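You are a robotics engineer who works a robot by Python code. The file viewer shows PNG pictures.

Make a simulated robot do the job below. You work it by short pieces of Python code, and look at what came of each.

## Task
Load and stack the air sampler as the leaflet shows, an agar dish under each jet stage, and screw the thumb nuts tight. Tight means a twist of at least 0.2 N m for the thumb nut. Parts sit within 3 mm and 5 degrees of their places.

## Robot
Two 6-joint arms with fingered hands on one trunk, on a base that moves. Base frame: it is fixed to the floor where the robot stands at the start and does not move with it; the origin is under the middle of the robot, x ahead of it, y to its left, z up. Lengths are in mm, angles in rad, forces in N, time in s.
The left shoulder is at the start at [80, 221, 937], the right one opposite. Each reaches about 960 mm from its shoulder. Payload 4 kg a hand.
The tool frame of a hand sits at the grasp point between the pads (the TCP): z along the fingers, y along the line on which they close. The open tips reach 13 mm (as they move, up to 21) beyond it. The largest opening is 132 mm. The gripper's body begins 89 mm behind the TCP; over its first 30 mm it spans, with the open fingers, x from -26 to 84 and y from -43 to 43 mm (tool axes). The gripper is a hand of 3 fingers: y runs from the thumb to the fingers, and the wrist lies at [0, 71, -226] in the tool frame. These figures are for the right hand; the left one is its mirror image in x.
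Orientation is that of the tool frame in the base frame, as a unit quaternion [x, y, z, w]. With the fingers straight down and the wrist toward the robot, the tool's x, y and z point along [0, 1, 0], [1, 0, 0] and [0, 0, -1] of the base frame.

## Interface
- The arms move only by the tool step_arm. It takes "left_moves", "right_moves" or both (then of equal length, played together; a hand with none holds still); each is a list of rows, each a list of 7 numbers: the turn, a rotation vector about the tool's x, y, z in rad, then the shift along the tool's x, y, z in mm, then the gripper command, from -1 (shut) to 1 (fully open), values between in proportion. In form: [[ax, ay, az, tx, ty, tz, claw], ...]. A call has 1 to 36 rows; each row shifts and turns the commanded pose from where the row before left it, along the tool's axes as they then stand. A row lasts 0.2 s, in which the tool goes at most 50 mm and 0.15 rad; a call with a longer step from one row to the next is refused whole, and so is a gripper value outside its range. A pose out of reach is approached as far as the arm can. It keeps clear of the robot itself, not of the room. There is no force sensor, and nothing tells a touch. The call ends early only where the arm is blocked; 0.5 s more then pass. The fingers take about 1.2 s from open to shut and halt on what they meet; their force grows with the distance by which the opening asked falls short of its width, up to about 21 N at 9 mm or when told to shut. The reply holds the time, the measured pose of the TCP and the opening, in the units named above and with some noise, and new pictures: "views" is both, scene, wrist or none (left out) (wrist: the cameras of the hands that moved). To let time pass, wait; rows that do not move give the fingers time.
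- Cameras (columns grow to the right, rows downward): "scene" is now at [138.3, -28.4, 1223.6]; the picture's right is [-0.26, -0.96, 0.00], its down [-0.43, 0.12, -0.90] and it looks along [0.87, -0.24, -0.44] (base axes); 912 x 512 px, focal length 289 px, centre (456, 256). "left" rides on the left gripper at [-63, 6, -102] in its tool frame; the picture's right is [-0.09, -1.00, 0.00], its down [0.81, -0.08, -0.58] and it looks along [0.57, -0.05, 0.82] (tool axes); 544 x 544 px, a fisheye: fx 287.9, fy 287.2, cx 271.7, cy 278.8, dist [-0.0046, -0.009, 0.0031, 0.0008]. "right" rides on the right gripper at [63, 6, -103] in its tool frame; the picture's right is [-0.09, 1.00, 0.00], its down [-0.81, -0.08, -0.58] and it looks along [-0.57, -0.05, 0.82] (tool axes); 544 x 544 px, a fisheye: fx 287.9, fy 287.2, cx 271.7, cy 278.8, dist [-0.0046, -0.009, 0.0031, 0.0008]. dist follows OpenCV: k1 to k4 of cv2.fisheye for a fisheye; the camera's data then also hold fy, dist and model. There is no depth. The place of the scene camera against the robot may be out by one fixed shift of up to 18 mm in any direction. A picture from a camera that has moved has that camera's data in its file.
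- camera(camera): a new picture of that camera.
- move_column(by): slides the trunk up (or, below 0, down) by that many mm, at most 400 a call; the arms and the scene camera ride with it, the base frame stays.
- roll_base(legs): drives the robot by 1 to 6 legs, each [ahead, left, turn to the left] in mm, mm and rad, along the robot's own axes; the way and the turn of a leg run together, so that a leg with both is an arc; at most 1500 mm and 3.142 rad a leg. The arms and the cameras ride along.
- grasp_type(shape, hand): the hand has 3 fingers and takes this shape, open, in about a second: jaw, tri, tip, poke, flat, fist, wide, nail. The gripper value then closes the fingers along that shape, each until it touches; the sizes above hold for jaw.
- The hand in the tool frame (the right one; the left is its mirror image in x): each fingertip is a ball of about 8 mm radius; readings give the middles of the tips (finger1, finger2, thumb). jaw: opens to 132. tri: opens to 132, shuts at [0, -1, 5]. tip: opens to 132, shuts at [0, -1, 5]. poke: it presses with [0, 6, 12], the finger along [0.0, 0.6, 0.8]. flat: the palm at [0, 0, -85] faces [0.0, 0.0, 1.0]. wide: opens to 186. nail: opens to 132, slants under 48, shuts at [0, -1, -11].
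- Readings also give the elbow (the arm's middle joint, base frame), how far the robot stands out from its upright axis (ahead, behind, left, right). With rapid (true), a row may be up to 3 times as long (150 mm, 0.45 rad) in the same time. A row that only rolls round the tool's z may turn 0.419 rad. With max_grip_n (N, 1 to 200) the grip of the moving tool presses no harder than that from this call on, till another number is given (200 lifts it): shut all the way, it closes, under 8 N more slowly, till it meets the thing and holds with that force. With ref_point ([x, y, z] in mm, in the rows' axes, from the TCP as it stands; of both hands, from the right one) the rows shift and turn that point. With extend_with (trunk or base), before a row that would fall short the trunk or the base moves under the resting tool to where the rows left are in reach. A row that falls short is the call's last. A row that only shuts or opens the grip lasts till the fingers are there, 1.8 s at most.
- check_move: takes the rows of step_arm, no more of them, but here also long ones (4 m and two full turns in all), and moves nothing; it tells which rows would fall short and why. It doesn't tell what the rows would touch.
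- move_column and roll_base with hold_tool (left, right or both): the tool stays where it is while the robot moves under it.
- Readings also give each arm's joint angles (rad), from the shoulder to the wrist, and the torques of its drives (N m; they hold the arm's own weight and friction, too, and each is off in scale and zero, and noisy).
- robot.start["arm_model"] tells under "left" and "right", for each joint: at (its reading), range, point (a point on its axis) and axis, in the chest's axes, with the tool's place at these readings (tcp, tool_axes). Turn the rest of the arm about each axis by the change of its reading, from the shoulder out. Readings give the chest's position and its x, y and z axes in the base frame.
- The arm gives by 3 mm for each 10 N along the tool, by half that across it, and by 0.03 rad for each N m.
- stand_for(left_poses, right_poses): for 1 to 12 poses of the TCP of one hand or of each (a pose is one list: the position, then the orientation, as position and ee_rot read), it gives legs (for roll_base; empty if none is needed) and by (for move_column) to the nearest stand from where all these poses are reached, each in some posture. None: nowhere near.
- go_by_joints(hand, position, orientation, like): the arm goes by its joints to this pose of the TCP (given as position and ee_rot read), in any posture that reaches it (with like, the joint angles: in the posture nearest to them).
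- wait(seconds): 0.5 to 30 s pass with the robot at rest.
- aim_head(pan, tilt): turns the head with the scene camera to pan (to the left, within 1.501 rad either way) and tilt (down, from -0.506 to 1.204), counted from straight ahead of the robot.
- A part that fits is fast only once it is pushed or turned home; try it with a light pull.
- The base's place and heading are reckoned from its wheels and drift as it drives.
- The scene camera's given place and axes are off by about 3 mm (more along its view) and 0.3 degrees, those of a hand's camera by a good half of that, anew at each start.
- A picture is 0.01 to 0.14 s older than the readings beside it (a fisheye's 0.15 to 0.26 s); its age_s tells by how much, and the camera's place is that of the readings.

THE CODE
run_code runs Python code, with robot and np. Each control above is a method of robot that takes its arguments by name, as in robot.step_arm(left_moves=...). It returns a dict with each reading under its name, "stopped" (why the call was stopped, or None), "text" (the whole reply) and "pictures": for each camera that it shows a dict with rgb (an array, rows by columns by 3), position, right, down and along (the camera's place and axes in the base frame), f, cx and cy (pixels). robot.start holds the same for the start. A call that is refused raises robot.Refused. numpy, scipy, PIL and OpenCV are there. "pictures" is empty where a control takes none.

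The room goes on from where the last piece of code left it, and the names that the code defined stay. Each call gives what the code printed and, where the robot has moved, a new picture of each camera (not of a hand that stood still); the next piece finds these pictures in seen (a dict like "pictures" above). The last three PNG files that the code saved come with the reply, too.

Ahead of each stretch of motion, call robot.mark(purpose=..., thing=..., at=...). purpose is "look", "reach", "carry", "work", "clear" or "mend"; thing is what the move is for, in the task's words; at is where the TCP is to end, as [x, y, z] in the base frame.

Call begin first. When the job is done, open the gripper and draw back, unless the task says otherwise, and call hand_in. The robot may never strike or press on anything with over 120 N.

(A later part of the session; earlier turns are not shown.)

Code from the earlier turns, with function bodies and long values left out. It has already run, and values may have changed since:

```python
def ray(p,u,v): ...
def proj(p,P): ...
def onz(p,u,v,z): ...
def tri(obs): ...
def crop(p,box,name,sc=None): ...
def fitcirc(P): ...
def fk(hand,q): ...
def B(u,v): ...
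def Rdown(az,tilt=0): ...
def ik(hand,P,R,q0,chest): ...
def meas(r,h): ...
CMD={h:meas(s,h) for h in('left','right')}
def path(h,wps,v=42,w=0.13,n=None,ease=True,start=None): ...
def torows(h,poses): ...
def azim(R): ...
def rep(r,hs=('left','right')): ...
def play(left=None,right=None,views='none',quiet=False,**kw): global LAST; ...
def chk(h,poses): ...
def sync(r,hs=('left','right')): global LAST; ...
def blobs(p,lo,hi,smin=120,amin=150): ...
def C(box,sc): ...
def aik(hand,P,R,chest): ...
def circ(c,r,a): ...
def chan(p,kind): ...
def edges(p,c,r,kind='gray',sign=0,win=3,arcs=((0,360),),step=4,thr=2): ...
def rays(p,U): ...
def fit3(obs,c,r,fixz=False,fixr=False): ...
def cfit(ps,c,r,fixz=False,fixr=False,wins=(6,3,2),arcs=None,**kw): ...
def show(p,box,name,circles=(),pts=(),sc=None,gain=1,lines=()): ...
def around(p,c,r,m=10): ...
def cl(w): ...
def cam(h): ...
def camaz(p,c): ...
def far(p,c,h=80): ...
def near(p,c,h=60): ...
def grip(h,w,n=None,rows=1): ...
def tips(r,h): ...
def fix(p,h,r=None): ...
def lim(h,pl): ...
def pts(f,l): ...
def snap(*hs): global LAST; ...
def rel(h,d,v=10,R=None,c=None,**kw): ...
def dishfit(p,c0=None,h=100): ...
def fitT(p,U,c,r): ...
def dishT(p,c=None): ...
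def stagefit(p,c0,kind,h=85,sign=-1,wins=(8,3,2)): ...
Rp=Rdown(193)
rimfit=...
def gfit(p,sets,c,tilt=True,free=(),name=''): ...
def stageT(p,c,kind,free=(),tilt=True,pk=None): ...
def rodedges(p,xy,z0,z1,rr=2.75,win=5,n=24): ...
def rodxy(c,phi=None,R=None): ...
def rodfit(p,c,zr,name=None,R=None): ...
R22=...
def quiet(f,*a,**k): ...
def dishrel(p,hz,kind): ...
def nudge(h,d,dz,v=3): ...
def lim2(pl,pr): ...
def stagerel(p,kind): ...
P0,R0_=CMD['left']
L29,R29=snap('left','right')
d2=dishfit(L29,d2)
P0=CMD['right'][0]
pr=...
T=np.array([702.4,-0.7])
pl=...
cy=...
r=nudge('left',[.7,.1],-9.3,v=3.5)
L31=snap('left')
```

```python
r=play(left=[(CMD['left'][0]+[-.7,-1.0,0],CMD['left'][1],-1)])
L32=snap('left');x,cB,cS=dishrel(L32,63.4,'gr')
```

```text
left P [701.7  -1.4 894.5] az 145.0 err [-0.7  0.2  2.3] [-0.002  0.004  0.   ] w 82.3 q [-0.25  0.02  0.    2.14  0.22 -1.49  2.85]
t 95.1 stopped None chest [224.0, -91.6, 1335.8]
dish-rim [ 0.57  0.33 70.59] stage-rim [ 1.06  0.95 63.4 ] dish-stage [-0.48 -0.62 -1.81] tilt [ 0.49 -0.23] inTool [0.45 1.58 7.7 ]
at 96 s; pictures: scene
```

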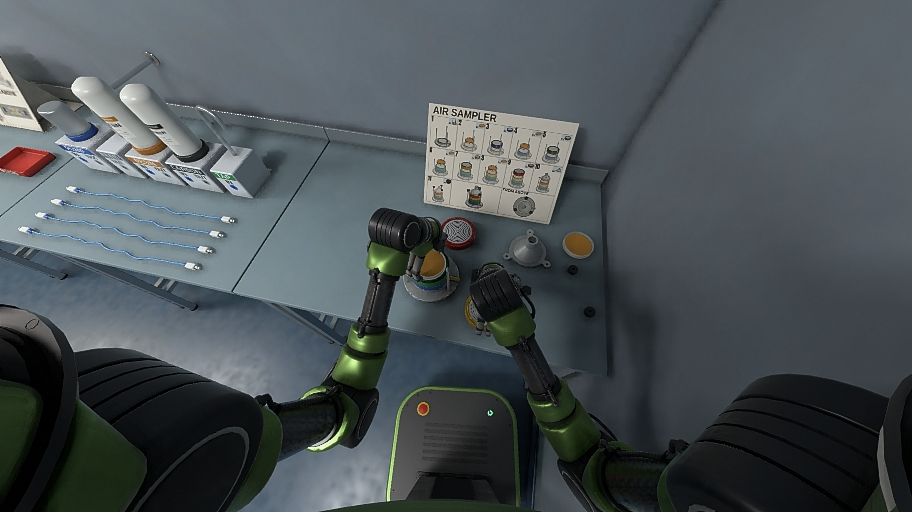

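```python
robot.mark(purpose='clear',thing='agar dish',at=[702,0,990])
r=grip('left',102)
robot.mark(purpose='reach',thing='yellow jet stage',at=[603.5,-154.3,821])
r=play(right=path('right',[([604.3,-155.3,822.5],None,cl(126))],v=25))
r=grip('right',None,15)
L33,R33=snap('left','right');x,cB,cS=dishrel(L33,63.4,'gr')
cy=stageT(R33,cy[:3],'rb',tilt=False)
```

```text
left P [701.5  -1.6 895. ] az 145.0 err [-0.9  0.   2.8] [-0.002  0.004  0.   ] w 101.6 q [-0.25  0.02  0.    2.14  0.22 -1.49  2.85]
t 96.7 stopped None chest [224.0, -91.6, 1335.8]
[[-11.7, 60.0, 5.0], [11.8, 57.8, 5.6], [0.1, -59.5, 4.8]]
right P [ 605.1 -155.3  822.4] az 175.0 err [ 0.8  0.  -0.1] [ 0.003 -0.    -0.   ] w 124.8 q [-0.62 -0.24  0.    2.17 -0.44 -1.38 -2.48]
t 97.9 stopped None chest [223.9, -91.7, 1335.8]
right P [ 605.2 -155.3  822.2] az 175.0 err [ 0.9  0.  -0.3] [ 0.003 -0.    -0.   ] w 103.4 q [-0.62 -0.24  0.    2.17 -0.44 -1.38 -2.48]
t 99.4 stopped None chest [224.1, -91.7, 1335.8]
[[11.9, 61.1, 5.6], [-11.6, 60.7, 6.2], [0.2, -58.7, 4.1]]
dish-rim [ 0.39  0.71 69.41] stage-rim [ 0.99  0.89 63.4 ] dish-stage [-0.59 -0.18 -2.99] tilt [ 0.27 -0.27] inTool [0.11 1.87 9.29]
stage [ 602.52 -155.4   825.7 ] tilt [0. 0.] dr [] res [(62, -0.03, 0.07), (57, 0.03, 0.09), (38, -0.11, 0.16)] inTool [-1.03  0.   -3.95]
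at 100 s; pictures: scene, right, left
```

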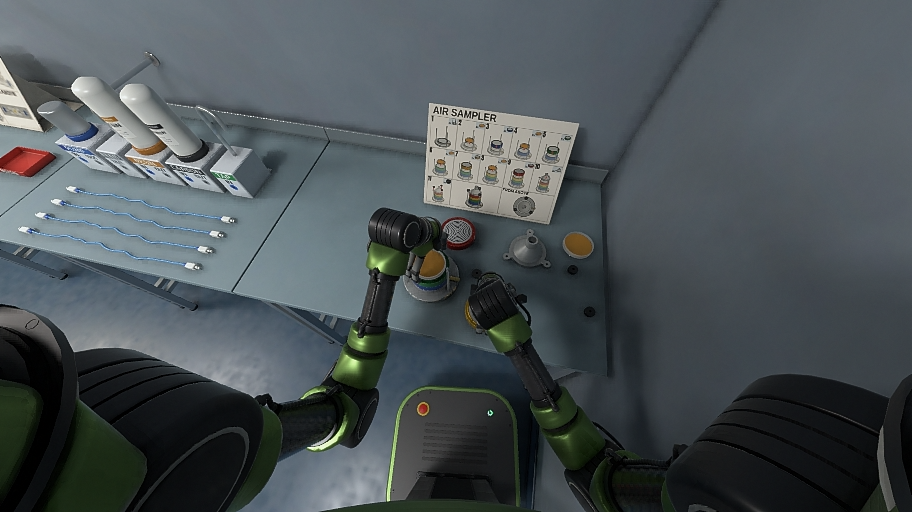

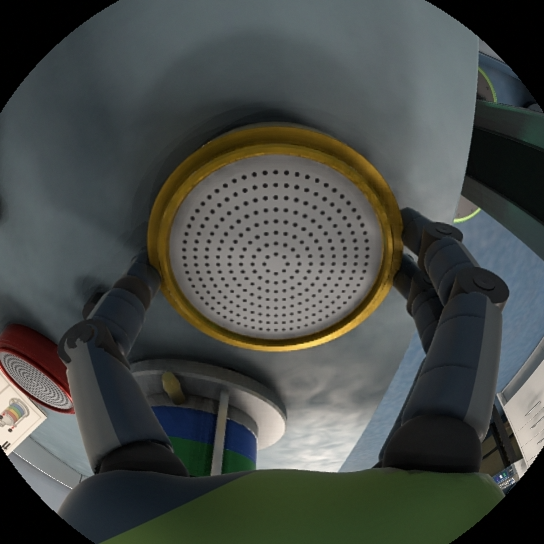

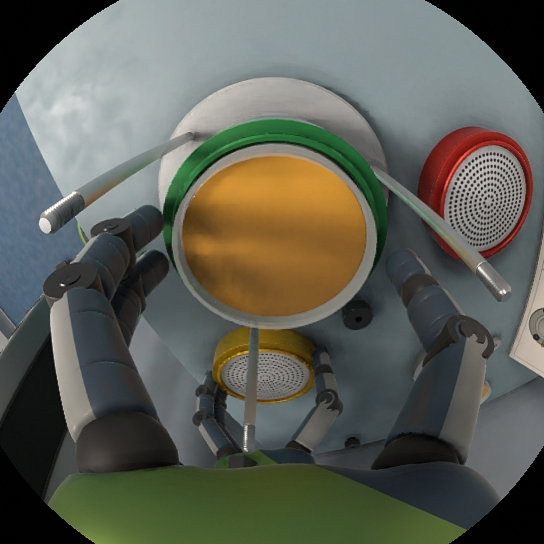

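```python
inT=R33['Rt'].T@(cy[:3]-R33['P']);off=Rp@inT
T=np.array([700.2,1.4])+[.5,.9]-off[:2]+[-.3,.3];print(T)
P0=CMD['left'][0]
pl=path('left',[(P0+[0,0,45],None,None),(P0+[5,15,92],None,None),([810,260,1005],Rdown(150),1.0)],v=44)
pr=path('right',[([604.5,-155,860],None,None),([612,-148,950],Rdown(179),None),([640,-105,997],Rdown(185),None),([T[0]-5,T[1]-9,1000],Rp,None),([T[0],T[1],972],None,None),([T[0],T[1],907],None,None)],v=32)
for i in range(0,len(pr),2): print(i,pl[min(i,len(pl)-1)][0].round(),pr[i][0].round())
if lim2(pl,pr):
    robot.mark(purpose='carry',thing='yellow jet stage',at=[float(T[0]),float(T[1]),897])
    r=play(left=pl,right=pr)
    L34,R34=snap('left','right')
    x,cB=stagerel(R34,'rb')
    show(R34,(100,50,460,400),'a.png',[(x[:3],54),(cB,79)],sc=3)
```

```text
[700.635   1.597]
0 [702.  -2. 914.] [ 604. -155.  840.]
2 [710.  20. 987.] [ 606. -153.  903.]
4 [ 739.   94. 1000.] [ 616. -143.  964.]
6 [ 771.  169. 1004.] [ 643. -101.  997.]
8 [ 803.  243. 1005.] [674. -46. 999.]
10 [ 810.  260. 1005.] [700.   0. 984.]
12 [ 810.  260. 1005.] [701.   2. 921.]
every row is in reach
left P [ 808.9  258.7 1007.5] az 150.4 err [-1.1 -1.3  2.5] [-0.003  0.001  0.006] w 131.1 q [ 0.36  0.46  0.    1.9   0.54 -1.83  2.55]
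right P [703.    1.2 908.4] az 192.9 err [ 2.365 -0.397  1.4  ] [-0.     0.003 -0.002] w 102.0 q [-0.74  0.26  0.    1.87 -0.32 -1.5  -2.71]
t 103.9 stopped None chest [226.9, -89.8, 1336.7]
stage [699.1    3.35 910.13] stage-rim [-0.1   2.   95.62] stage-rods [-0.44  1.76] phi -9.5 inTool [-1.02 -0.14 -3.86]
a.png (100, 50, 460, 400) scale 3
at 104 s; pictures: scene, right, left, a.png
```

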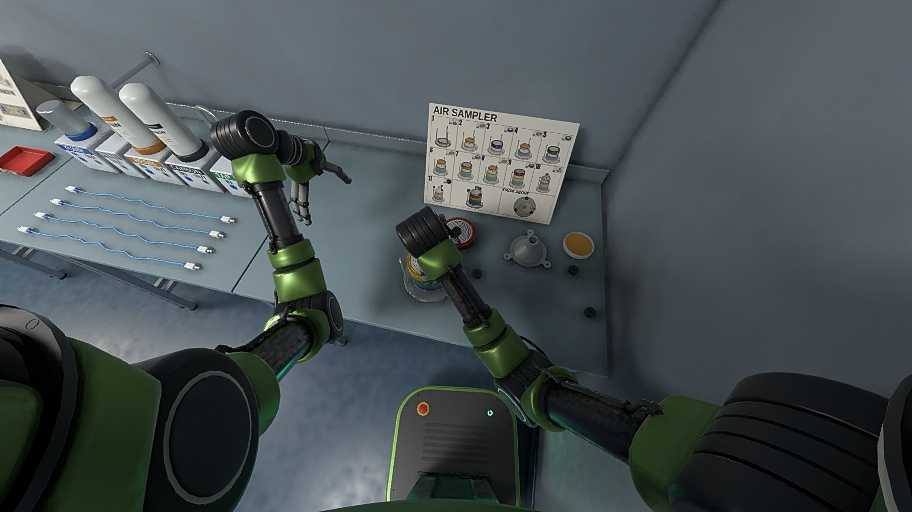

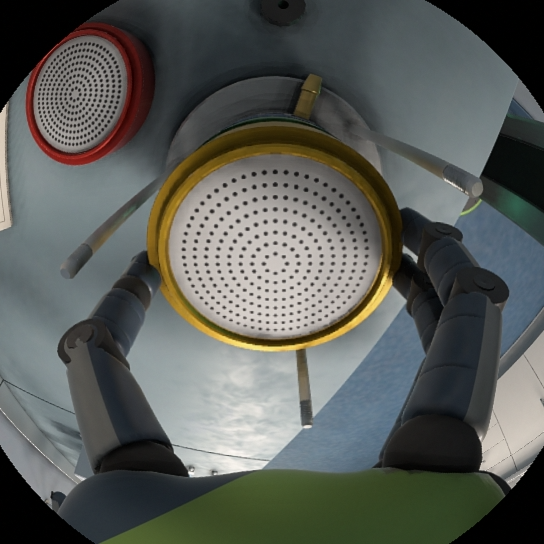

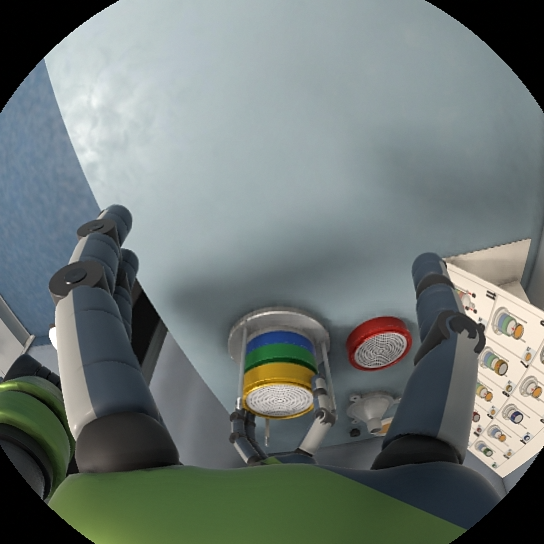

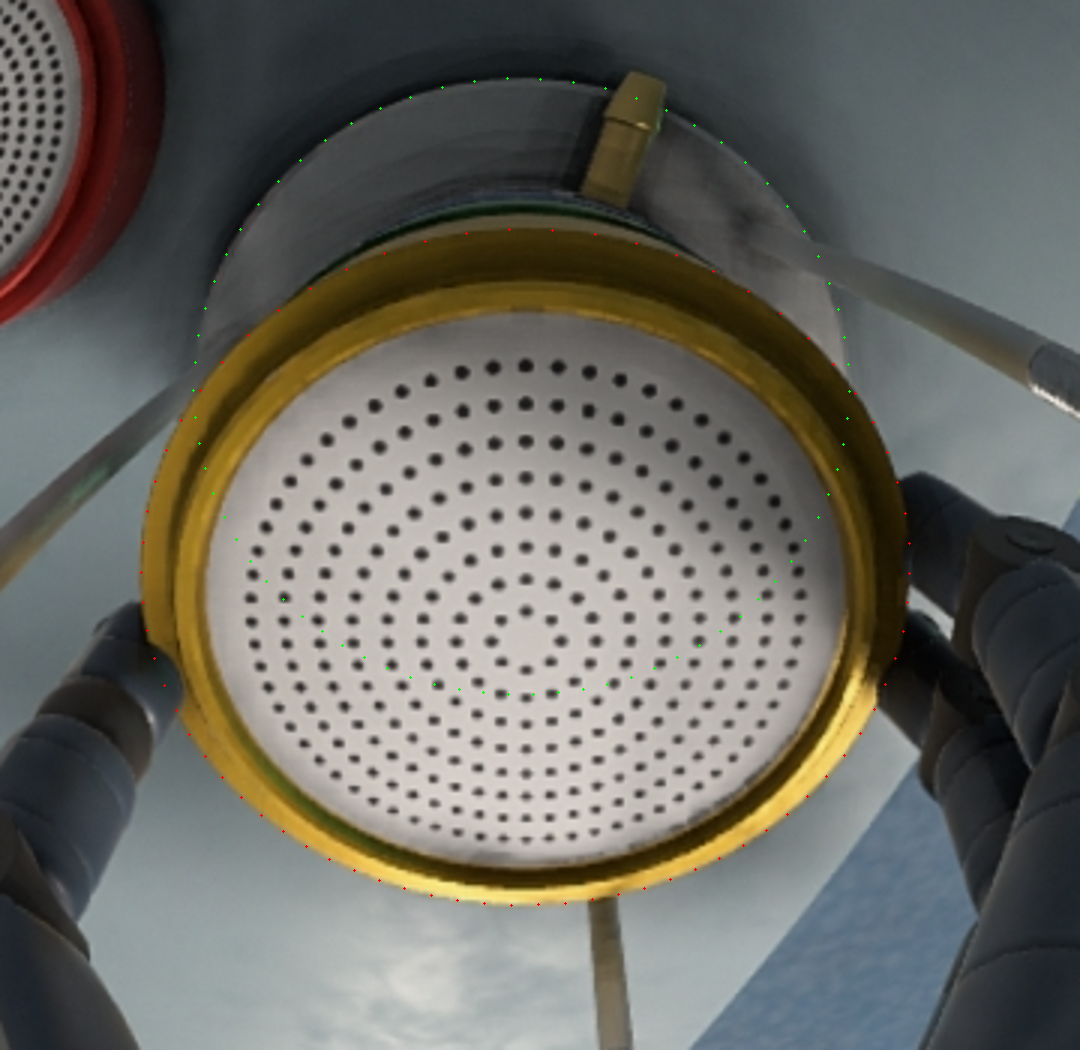

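```python
cr_=stageT(R34,stagefit(R34,[848,-71,825],'rg',wins=(12,5,2)),'rg',tilt=False)
r=nudge('right',[.4,-1.2],-9,v=3.5)
L35,R35=snap('left','right')
x,cB=stagerel(R35,'rb')
show(L35,(215,295,345,445),'b.png',sc=7)
```

```text
circle [847.55 -66.99 824.45] r 54.00 res 0.04 [32]
stage [845.94 -67.05 826.15] tilt [0. 0.] dr [] res [(48, -0.16, 0.17), (57, 0.08, 0.15), (40, 0.33, 0.34)] inTool [ 100.42 -127.52   80.13]
right P [701.8   1.2 898.8] az 192.9 err [0.765 0.803 0.8  ] [-0.     0.003 -0.002] w 102.0 q [-0.74  0.25  0.    1.86 -0.32 -1.48 -2.71]
t 105.5 stopped None chest [226.9, -89.9, 1336.7]
stage [700.46   3.05 901.66] stage-rim [ 0.17  0.83 88.28] stage-rods [-0.22  0.66] phi -9.6 inTool [-1.03 -0.07 -3.94]
b.png (215, 295, 345, 445) scale 7
at 106 s; pictures: scene, right, b.png
```

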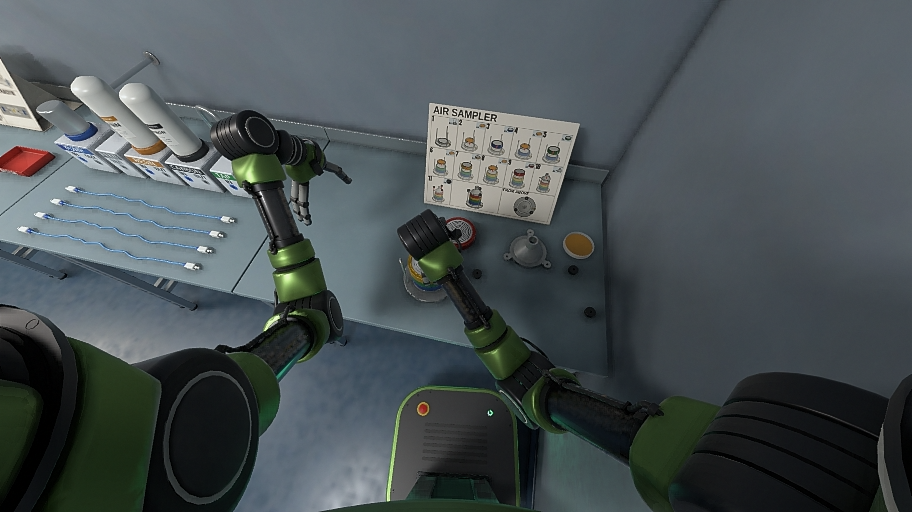

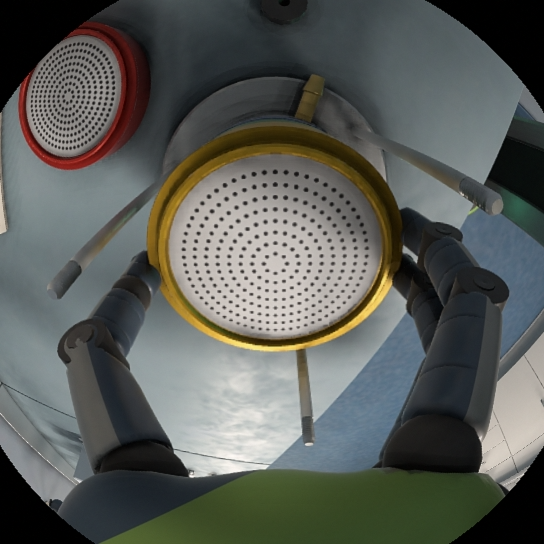

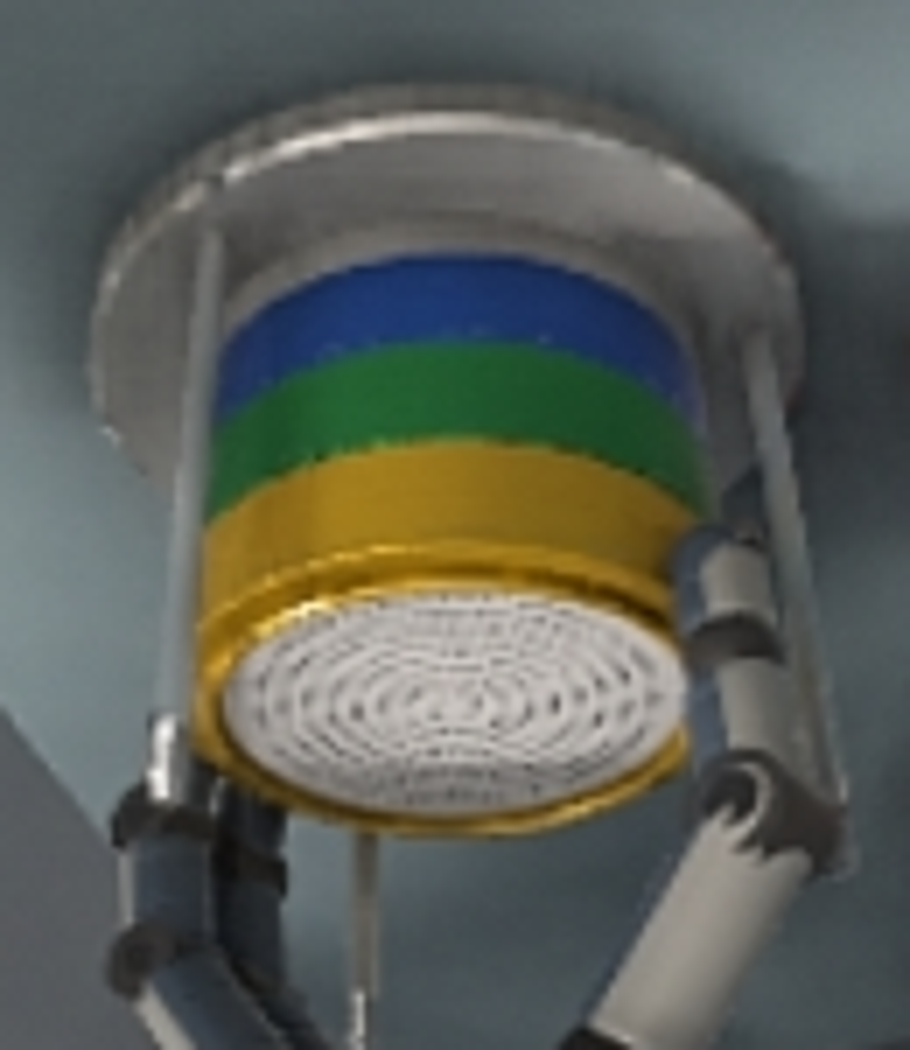

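```python
d4=dishfit(R22,[829,-442,809])
robot.mark(purpose='clear',thing='yellow jet stage',at=[705,-20,990])
P0,R0_=CMD['right']
r=play(right=[(P0+[0,0,-1.2],R0_,-1)]+[(P0+[0,0,-1.2],R0_,cl(126))])
R36=snap('right');x,cB=stagerel(R36,'rb');YEL=x[:3]-cB
P0=CMD['right'][0]
pr=path('right',[(P0+[0,0,40],None,None),(P0+[2,-8,82],None,None),([745,-170,990],Rdown(180),cl(115)),([815,-400,930],Rdown(153),cl(106)),([d4[0]-1,d4[1]+1,860],Rdown(150),None)],v=42)
if lim('right',pr):
    robot.mark(purpose='reach',thing='agar dish',at=[float(d4[0]),float(d4[1]),817])
    r=play(right=pr);R37=snap('right');d4=dishfit(R37,d4);print(R37['P'],R37['Rt'].T@(d4-R37['P']))
```

```text
circle [ 832.71 -442.58  810.61] r 41.70 res 0.14 [50]
right P [700.3   1.7 897.9] az 192.9 err [-0.735  1.303  1.1  ] [-0.     0.003 -0.002] w 125.3 q [-0.74  0.25  0.    1.86 -0.32 -1.48 -2.71]
t 107.2 stopped None chest [226.7, -89.9, 1336.7]
stage [700.45   3.02 901.18] stage-rim [ 0.11  0.96 87.48] stage-rods [-0.35  0.64] phi -9.4 inTool [-0.99 -1.02 -4.83]
qmin [-0.73  0.27  0.    1.67 -0.32 -1.73 -2.92] qmax [ 0.2   0.33  0.    2.13 -0.2  -1.29 -2.73]
every row is in reach
right P [ 832.3 -443.1  859.2] az 149.8 err [ 0.592 -1.517 -0.8  ] [-0.     0.004 -0.003] w 106.3 q [ 0.19  0.3   0.    1.67 -0.22 -1.3  -2.83]
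t 111.3 stopped None chest [226.8, -92.0, 1337.1]
circle [ 829.24 -442.75  809.56] r 41.70 res 0.05 [50]
[ 829.928 -443.011  860.141] [-0.088  0.716 50.584]
at 112 s; pictures: scene, right
```

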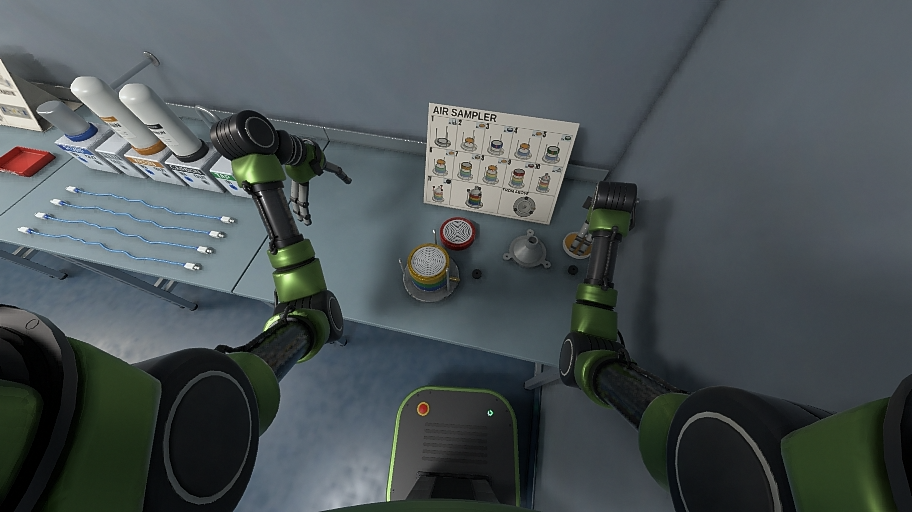

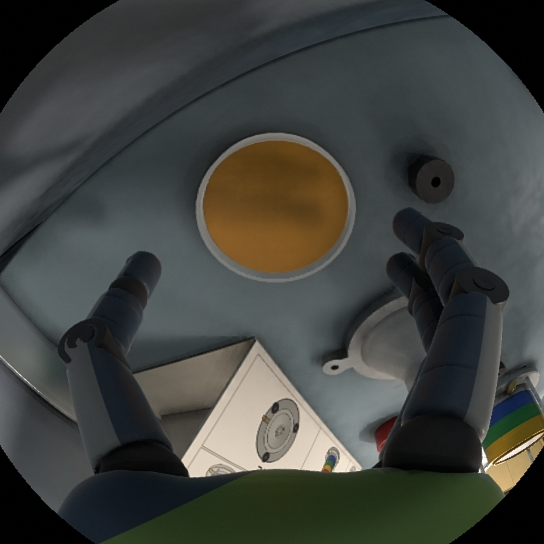

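```python
r=rel('right',[0,0,-43],v=22)
R38=snap('right');d4=dishfit(R38,d4);inD=R38['Rt'].T@(d4-R38['P']);print(inD)
if abs(inD[2]-7.6)<1.8 and np.hypot(*inD[:2])<4:
    r=grip('right',None,8)
    R39=snap('right');x=dishT(R39);inD=R39['Rt'].T@(x[:3]-R39['P']);print(inD)
    T=np.array([700.2,2.0])+YEL[:2]-(Rp@inD)[:2]+[0,0];print(T)
    P0=CMD['right'][0]
    pr=path('right',[(P0+[0,0,28],None,None),([812,-410,920],Rdown(153),None),([745,-170,990],Rdown(180),None),([T[0]+2,T[1]-10,995],Rp,None),([T[0],T[1],968],None,None),([T[0],T[1],925],None,None)],v=36)
    if lim('right',pr):
        robot.mark(purpose='carry',thing='agar dish',at=[float(T[0]),float(T[1]),916])
        r=play(right=pr);R40=snap('right')
        x,cB,cS=dishrel(R40,87.5,'rb')
        show(R40,(130,60,420,350),'a.png',[(cS,54),(cS+[0,0,3.5],45),(x[:3]-[0,0,9],44)],sc=4)
```

```text
right P [ 830.6 -442.6  818.6] az 149.8 err [-1.108 -1.017  1.6  ] [-0.     0.004 -0.003] w 106.3 q [ 0.19  0.27  0.    1.58 -0.22 -1.19 -2.8 ]
t 113.4 stopped None chest [226.8, -92.1, 1337.1]
circle [ 831.23 -441.89  808.49] r 41.70 res 0.07 [50]
[0.799 0.239 8.539]
right P [ 830.5 -442.2  818.2] az 149.8 err [-1.208 -0.617  1.2  ] [-0.     0.004 -0.003] w 81.6 q [ 0.19  0.27  0.    1.58 -0.22 -1.19 -2.8 ]
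t 115.6 stopped None chest [226.9, -92.1, 1337.1]
[[12.3, 50.5, 5.2], [-11.7, 49.2, 4.3], [-0.1, -50.4, 4.2]]
circle [ 831.65 -441.79  808.12] r 41.70 res 0.06 [50]
tiltfit [ 831.8  -441.74  808.14] tilt deg 0.37 toward az 11 res 0.04
  full [ 831.56 -442.05  808.31] tilt [-0.04 -0.4 ] res 0.10 rel TCP [-0.29 -0.65 -8.51]
[ 0.687 -0.099  8.515]
[700.063   3.606]
qmin [-0.74  0.26  0.    1.62 -0.32 -1.74 -2.93] qmax [ 0.2   0.36  0.    2.13 -0.18 -1.23 -2.72]
every row is in reach
right P [699.4   3.4 925.6] az 193.0 err [-0.663 -0.206  0.6  ] [ 0.  0. -0.] w 81.0 q [-0.75  0.28  0.    1.9  -0.32 -1.55 -2.73]
t 121.2 stopped None chest [225.8, -89.0, 1337.3]
dish-rim [ -0.79   1.95 102.57] stage-rim [ 0.46  1.01 87.5 ] dish-stage [-1.25  0.94  6.07] tilt [-0.07 -0.08] inTool [ 0.9  -0.21  7.9 ]
a.png (130, 60, 420, 350) scale 4
at 122 s; pictures: scene, right, a.png
```

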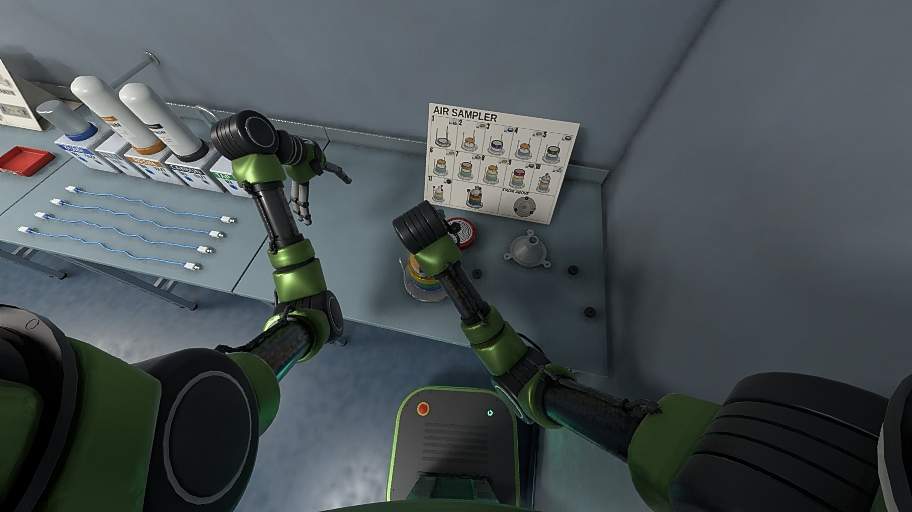

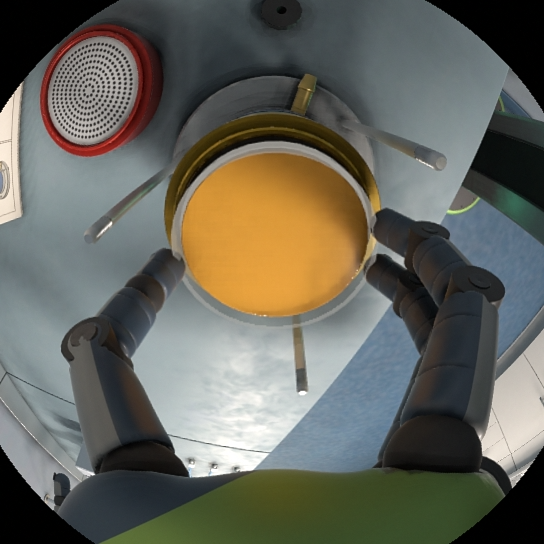

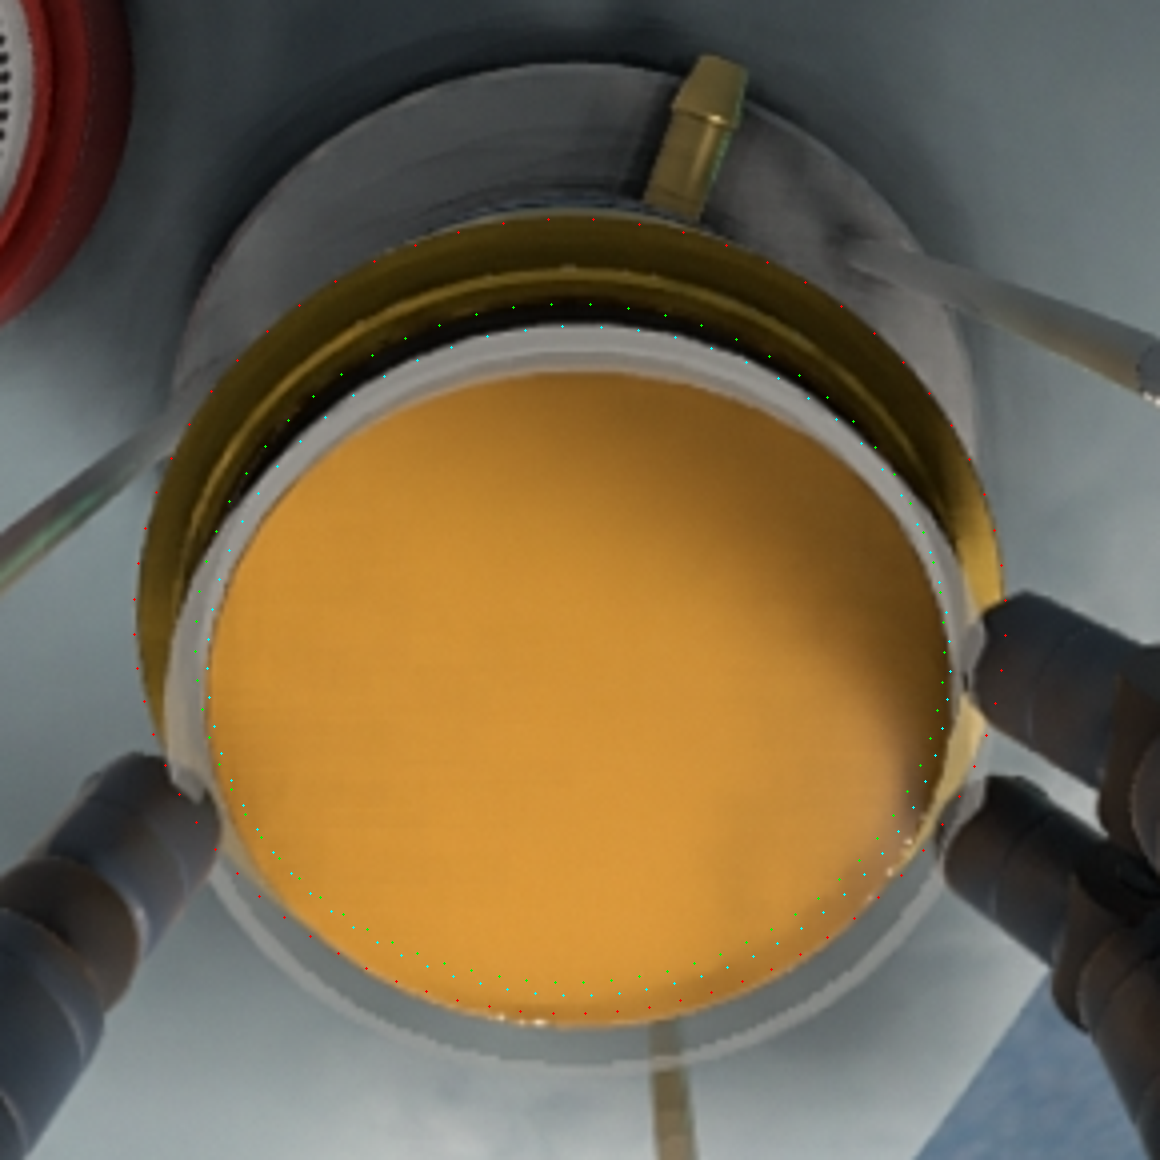

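```python
r=nudge('right',[1.0,-.6],-7.4,v=3)
R41=snap('right');x,cB,cS=dishrel(R41,87.5,'rb')
```

```text
right P [699.1   3.6 917.8] az 193.0 err [-1.963  0.594  0.2  ] [ 0.  0. -0.] w 81.0 q [-0.75  0.27  0.    1.89 -0.32 -1.53 -2.72]
t 123.0 stopped None chest [225.9, -89.0, 1337.3]
dish-rim [-0.97  1.02 94.13] stage-rim [-0.05  1.12 87.5 ] dish-stage [-0.92 -0.1  -2.37] tilt [-0.3   0.01] inTool [ 0.91 -0.29  8.2 ]
at 124 s; pictures: scene, right
```

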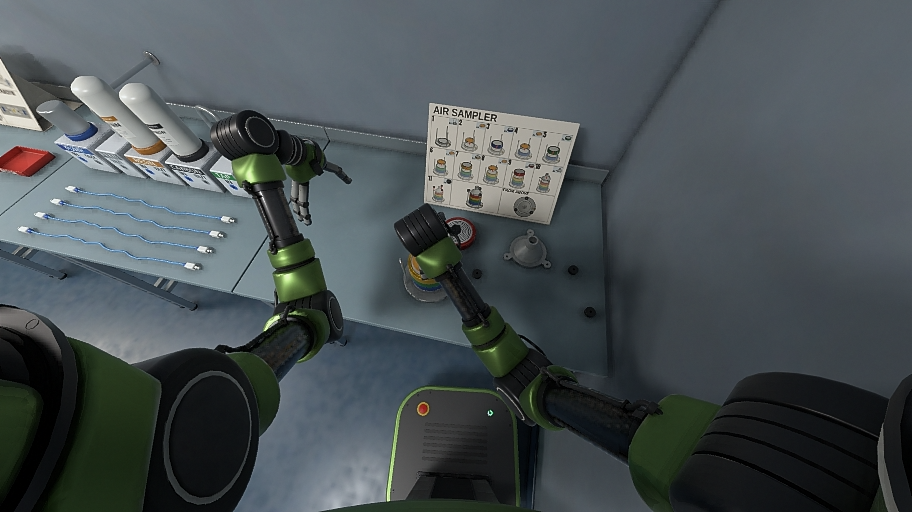

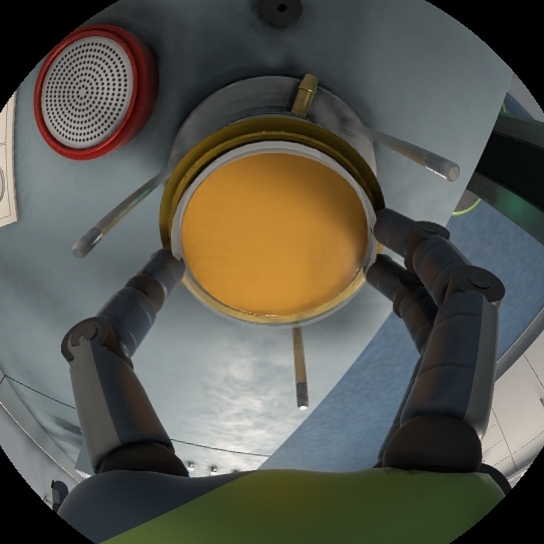

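```python
robot.mark(purpose='clear',thing='agar dish',at=[715,-10,985])
r=grip('right',104)
R42=snap('right');x,cB,cS=dishrel(R42,87.5,'rb');YEL=cS-cB
if x[2]-cS[2]-9<-2 and np.hypot(*np.degrees(x[3:]))<.9:
    P0=CMD['right'][0]
    pr=path('right',[(P0+[0,0,30],None,None),(P0+[12,-6,62],None,None),([800,-58,980],Rdown(191),1.0),([845,-67,945],Rdown(190),None),([847.5,-67.5,872],None,None)],v=38)
    if lim('right',pr):
        robot.mark(purpose='reach',thing='red jet stage',at=[847,-67,821])
        r=play(right=pr);R43=snap('right')
        cr_=stageT(R43,stagefit(R43,[847,-67,825],'rg',wins=(12,5,2)),'rg',tilt=False)
```

```text
right P [699.3   3.5 918. ] az 193.0 err [-1.763  0.494  0.4  ] [ 0.  0. -0.] w 102.6 q [-0.75  0.27  0.    1.89 -0.32 -1.53 -2.72]
t 124.7 stopped None chest [225.8, -89.0, 1337.3]
[[12.2, 60.0, 5.1], [-11.7, 59.8, 5.4], [0.1, -60.6, 3.1]]
dish-rim [-0.82  0.96 94.07] stage-rim [ 0.1   1.18 87.5 ] dish-stage [-0.92 -0.22 -2.43] tilt [-0.27  0.22] inTool [ 0.99 -0.27  8.46]
qmin [-0.73  0.3   0.    1.49 -0.32 -1.66 -2.91] qmax [-0.45  0.5   0.    1.95 -0.18 -1.25 -2.74]
every row is in reach
right P [846.7 -68.4 871.9] az 190.2 err [-0.8 -0.9 -0.1] [-0.003  0.003  0.004] w 131.2 q [-0.46  0.44  0.    1.5  -0.19 -1.26 -2.87]
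t 127.5 stopped None chest [227.0, -90.3, 1336.2]
circle [849.29 -68.41 825.81] r 54.00 res 0.04 [43]
stage [849.29 -68.23 825.73] tilt [0. 0.] dr [] res [(62, 0.08, 0.1), (57, -0.02, 0.11), (40, -0.14, 0.14)] inTool [ 1.19 -5.29 44.37]
at 128 s; pictures: scene, right
```

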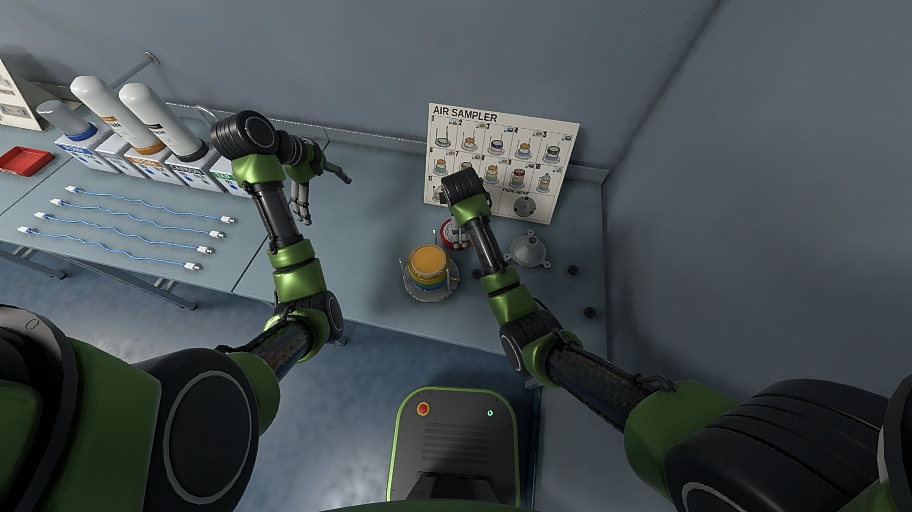

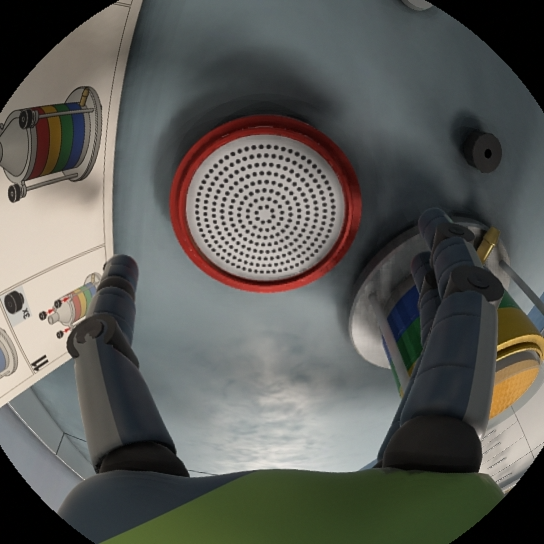

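```python
r=rel('right',[4.3,-.4,-48.5],v=22,c=cl(126))
r=grip('right',None,15)
R44=snap('right');cr_=stageT(R44,cr_[:3],'rg',tilt=False);inT=R44['Rt'].T@(cr_[:3]-R44['P'])
T=np.array([700.2,2.0])+YEL[:2]-(Rp@inT)[:2]+[.8,-.4];print(T)
P0=CMD['right'][0]
pr=path('right',[(P0+[0,0,50],None,None),(P0+[-3,0,135],None,None),([800,-48,1000],Rdown(191),None),([T[0]+9,T[1]-4,1000],Rp,None),([T[0],T[1],974],None,None),([T[0],T[1],930],None,None)],v=32)
if lim('right',pr) and 100<r['right_width']<110:
    robot.mark(purpose='carry',thing='red jet stage',at=[float(T[0]),float(T[1]),921])
    r=play(right=pr);R45=snap('right')
    def stagerel(p,kind):
        x=quiet(stageT,p,p['P']+p['Rt']@inT,kind,tilt=False);cB=quiet(rimfit,p,60)
        print('stage',x[:3].round(2),'stage-rim',(x[:3]-cB).round(2),'inTool',(p['Rt'].T@(x[:3]-p['P'])).round(2));return x,cB
    x,cB=stagerel(R45,'rg');rodfit(R45,cB,[(885,935),(925,940),(880,935)],'b.png')
    show(R45,(60,50,480,420),'a.png',[(x[:3],54),(cB,79)],sc=3)
```

```text
right P [851.9 -69.1 823.2] az 190.2 err [ 0.1 -1.2 -0.3] [-0.002  0.001  0.004] w 125.1 q [-0.46  0.43  0.    1.37 -0.19 -1.12 -2.85]
t 129.3 stopped None chest [227.0, -90.3, 1336.2]
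right P [852.1 -69.2 823.3] az 190.2 err [ 0.3 -1.3 -0.2] [-0.002  0.001  0.004] w 103.7 q [-0.46  0.43  0.    1.37 -0.19 -1.12 -2.85]
t 130.7 stopped None chest [227.0, -90.2, 1336.2]
[[12.0, 60.4, 6.3], [-12.5, 59.6, 4.6], [-0.6, -58.6, 3.2]]
stage [850.28 -68.8  824.61] tilt [0. 0.] dr [] res [(62, 0.01, 0.07), (57, 0.03, 0.08), (40, -0.12, 0.15)] inTool [-0.15  1.18 -2.5 ]
[702.286   2.9  ]
qmin [-0.74  0.29  0.    1.41 -0.32 -1.72 -2.91] qmax [-0.45  0.53  0.    1.96 -0.18 -1.16 -2.73]
every row is in reach
right P [703.7   2.8 930.8] az 192.8 err [ 1.414 -0.1    0.8  ] [ 0.     0.    -0.004] w 103.3 q [-0.74  0.3   0.    1.9  -0.32 -1.56 -2.73]
t 134.3 stopped None chest [226.6, -90.0, 1336.2]
stage [702.31   3.4  931.16] stage-rim [  1.93   1.71 115.88] inTool [-0.14  1.11 -2.41]
  w 5.6  w 5.5  w 5.7  rods centre [700.98   1.8 ] phi -9.53
a.png (60, 50, 480, 420) scale 3
at 135 s; pictures: scene, right, b.png, a.png
```

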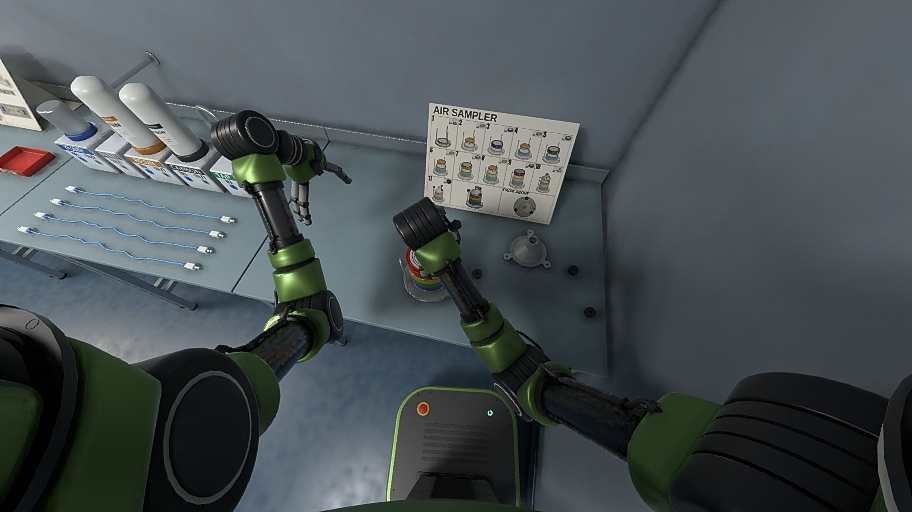

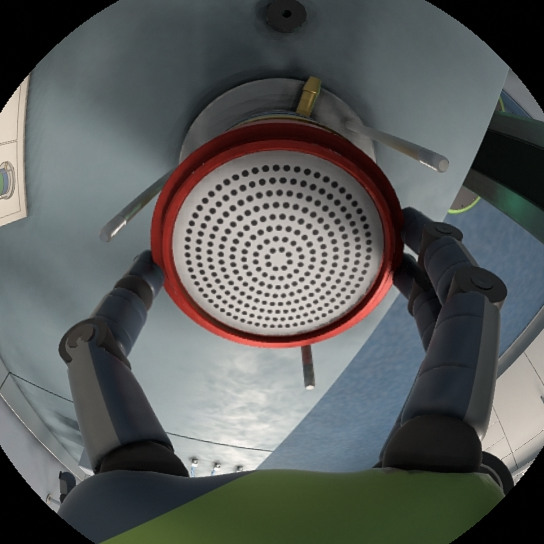

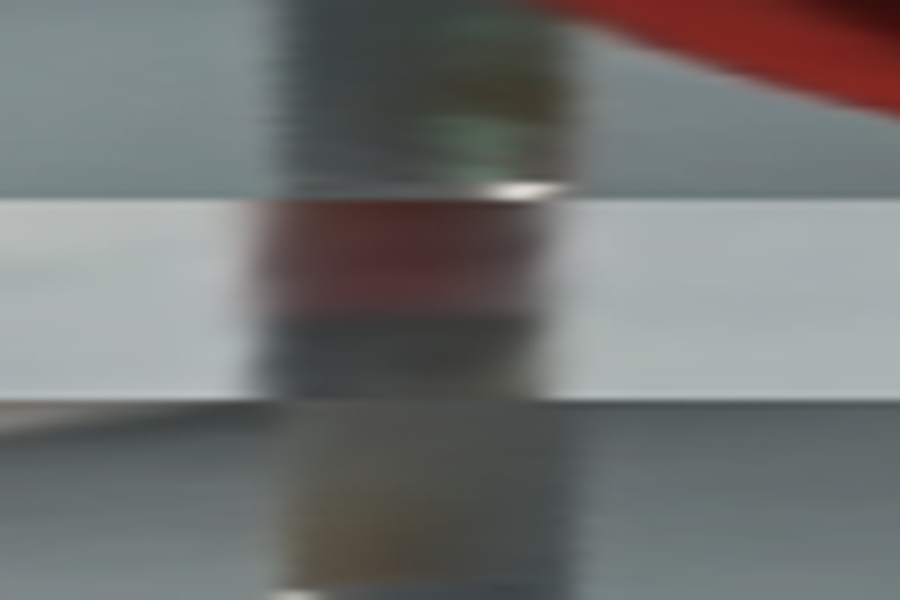

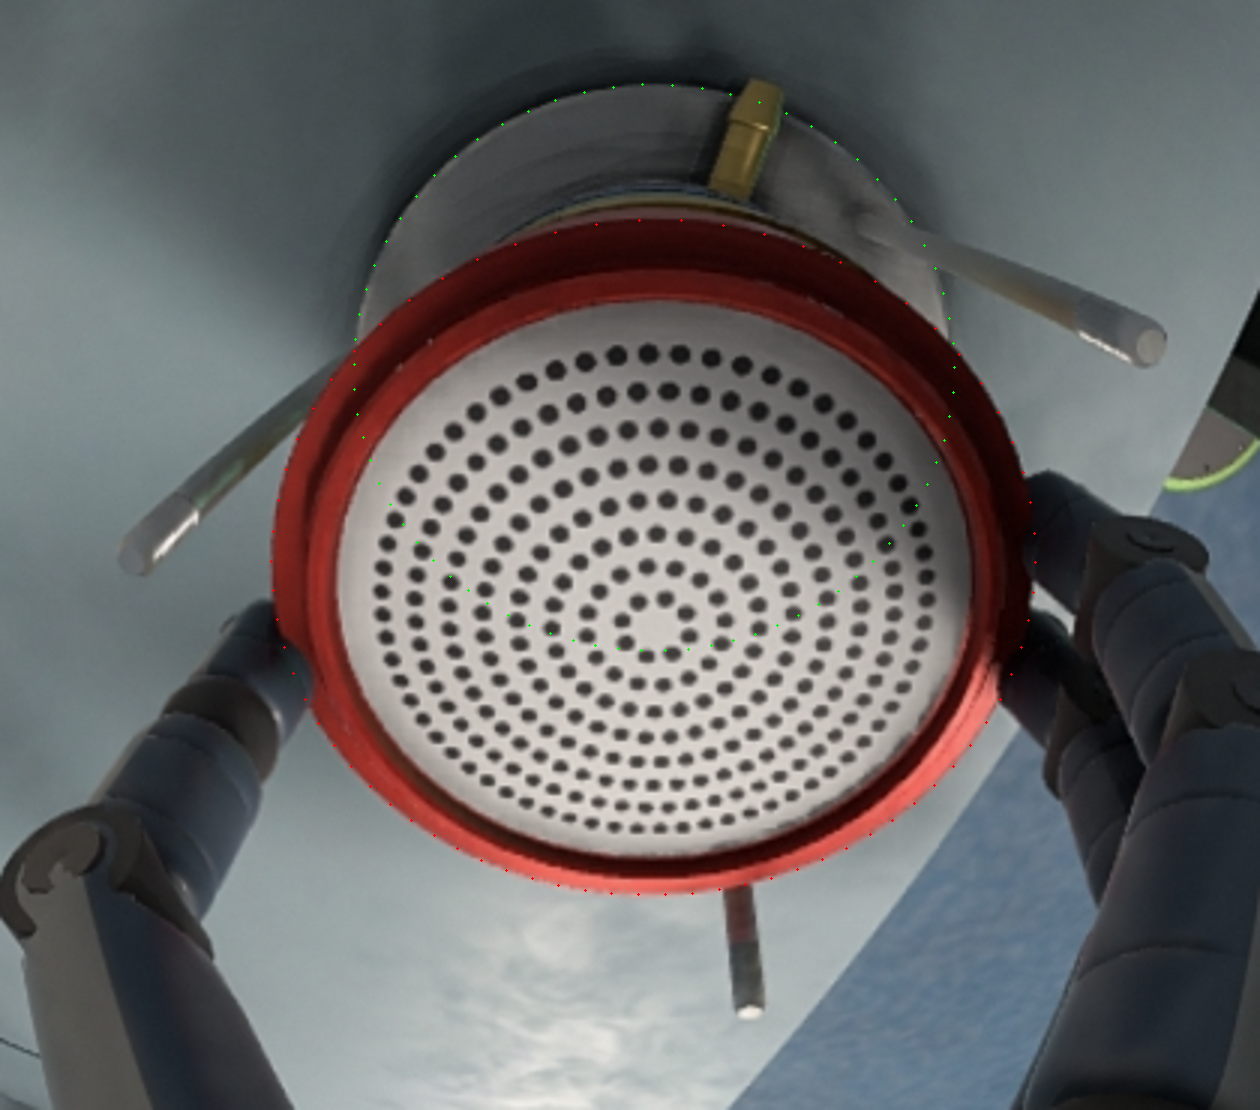

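```python
P0,R0_=CMD['right']
r=play(right=[(P0+[-1.5,-1.1,-.5],R0_,-1),(P0+[-1.5,-1.1,-2.5],R0_,-1),(P0+[-1.5,-1.1,-5.5],R0_,-1),(P0+[-1.5,-1.1,-7.3],R0_,-1)])
L46,R46=snap('left','right')
x,cB=stagerel(R46,'rg');ro=rodfit(R46,cB,[(885,935),(925,940),(880,935)]);print(x[:2]-ro[:2])
show(L46,(215,295,345,460),'b.png',sc=6)
```

```text
right P [702.1   2.1 923.7] az 192.8 err [1.314 0.3   1.   ] [ 0.     0.    -0.004] w 103.3 q [-0.74  0.28  0.    1.9  -0.32 -1.54 -2.72]
t 135.9 stopped None chest [226.6, -90.0, 1336.2]
stage [699.43   1.83 925.21] stage-rim [ -0.91   0.42 109.03] inTool [-0.11  1.15 -2.35]
  w 5.7  w 5.6  w 5.6  rods centre [701.04   1.54] phi -9.39
[-1.617  0.285]
b.png (215, 295, 345, 460) scale 6
at 136 s; pictures: scene, right, b.png
```

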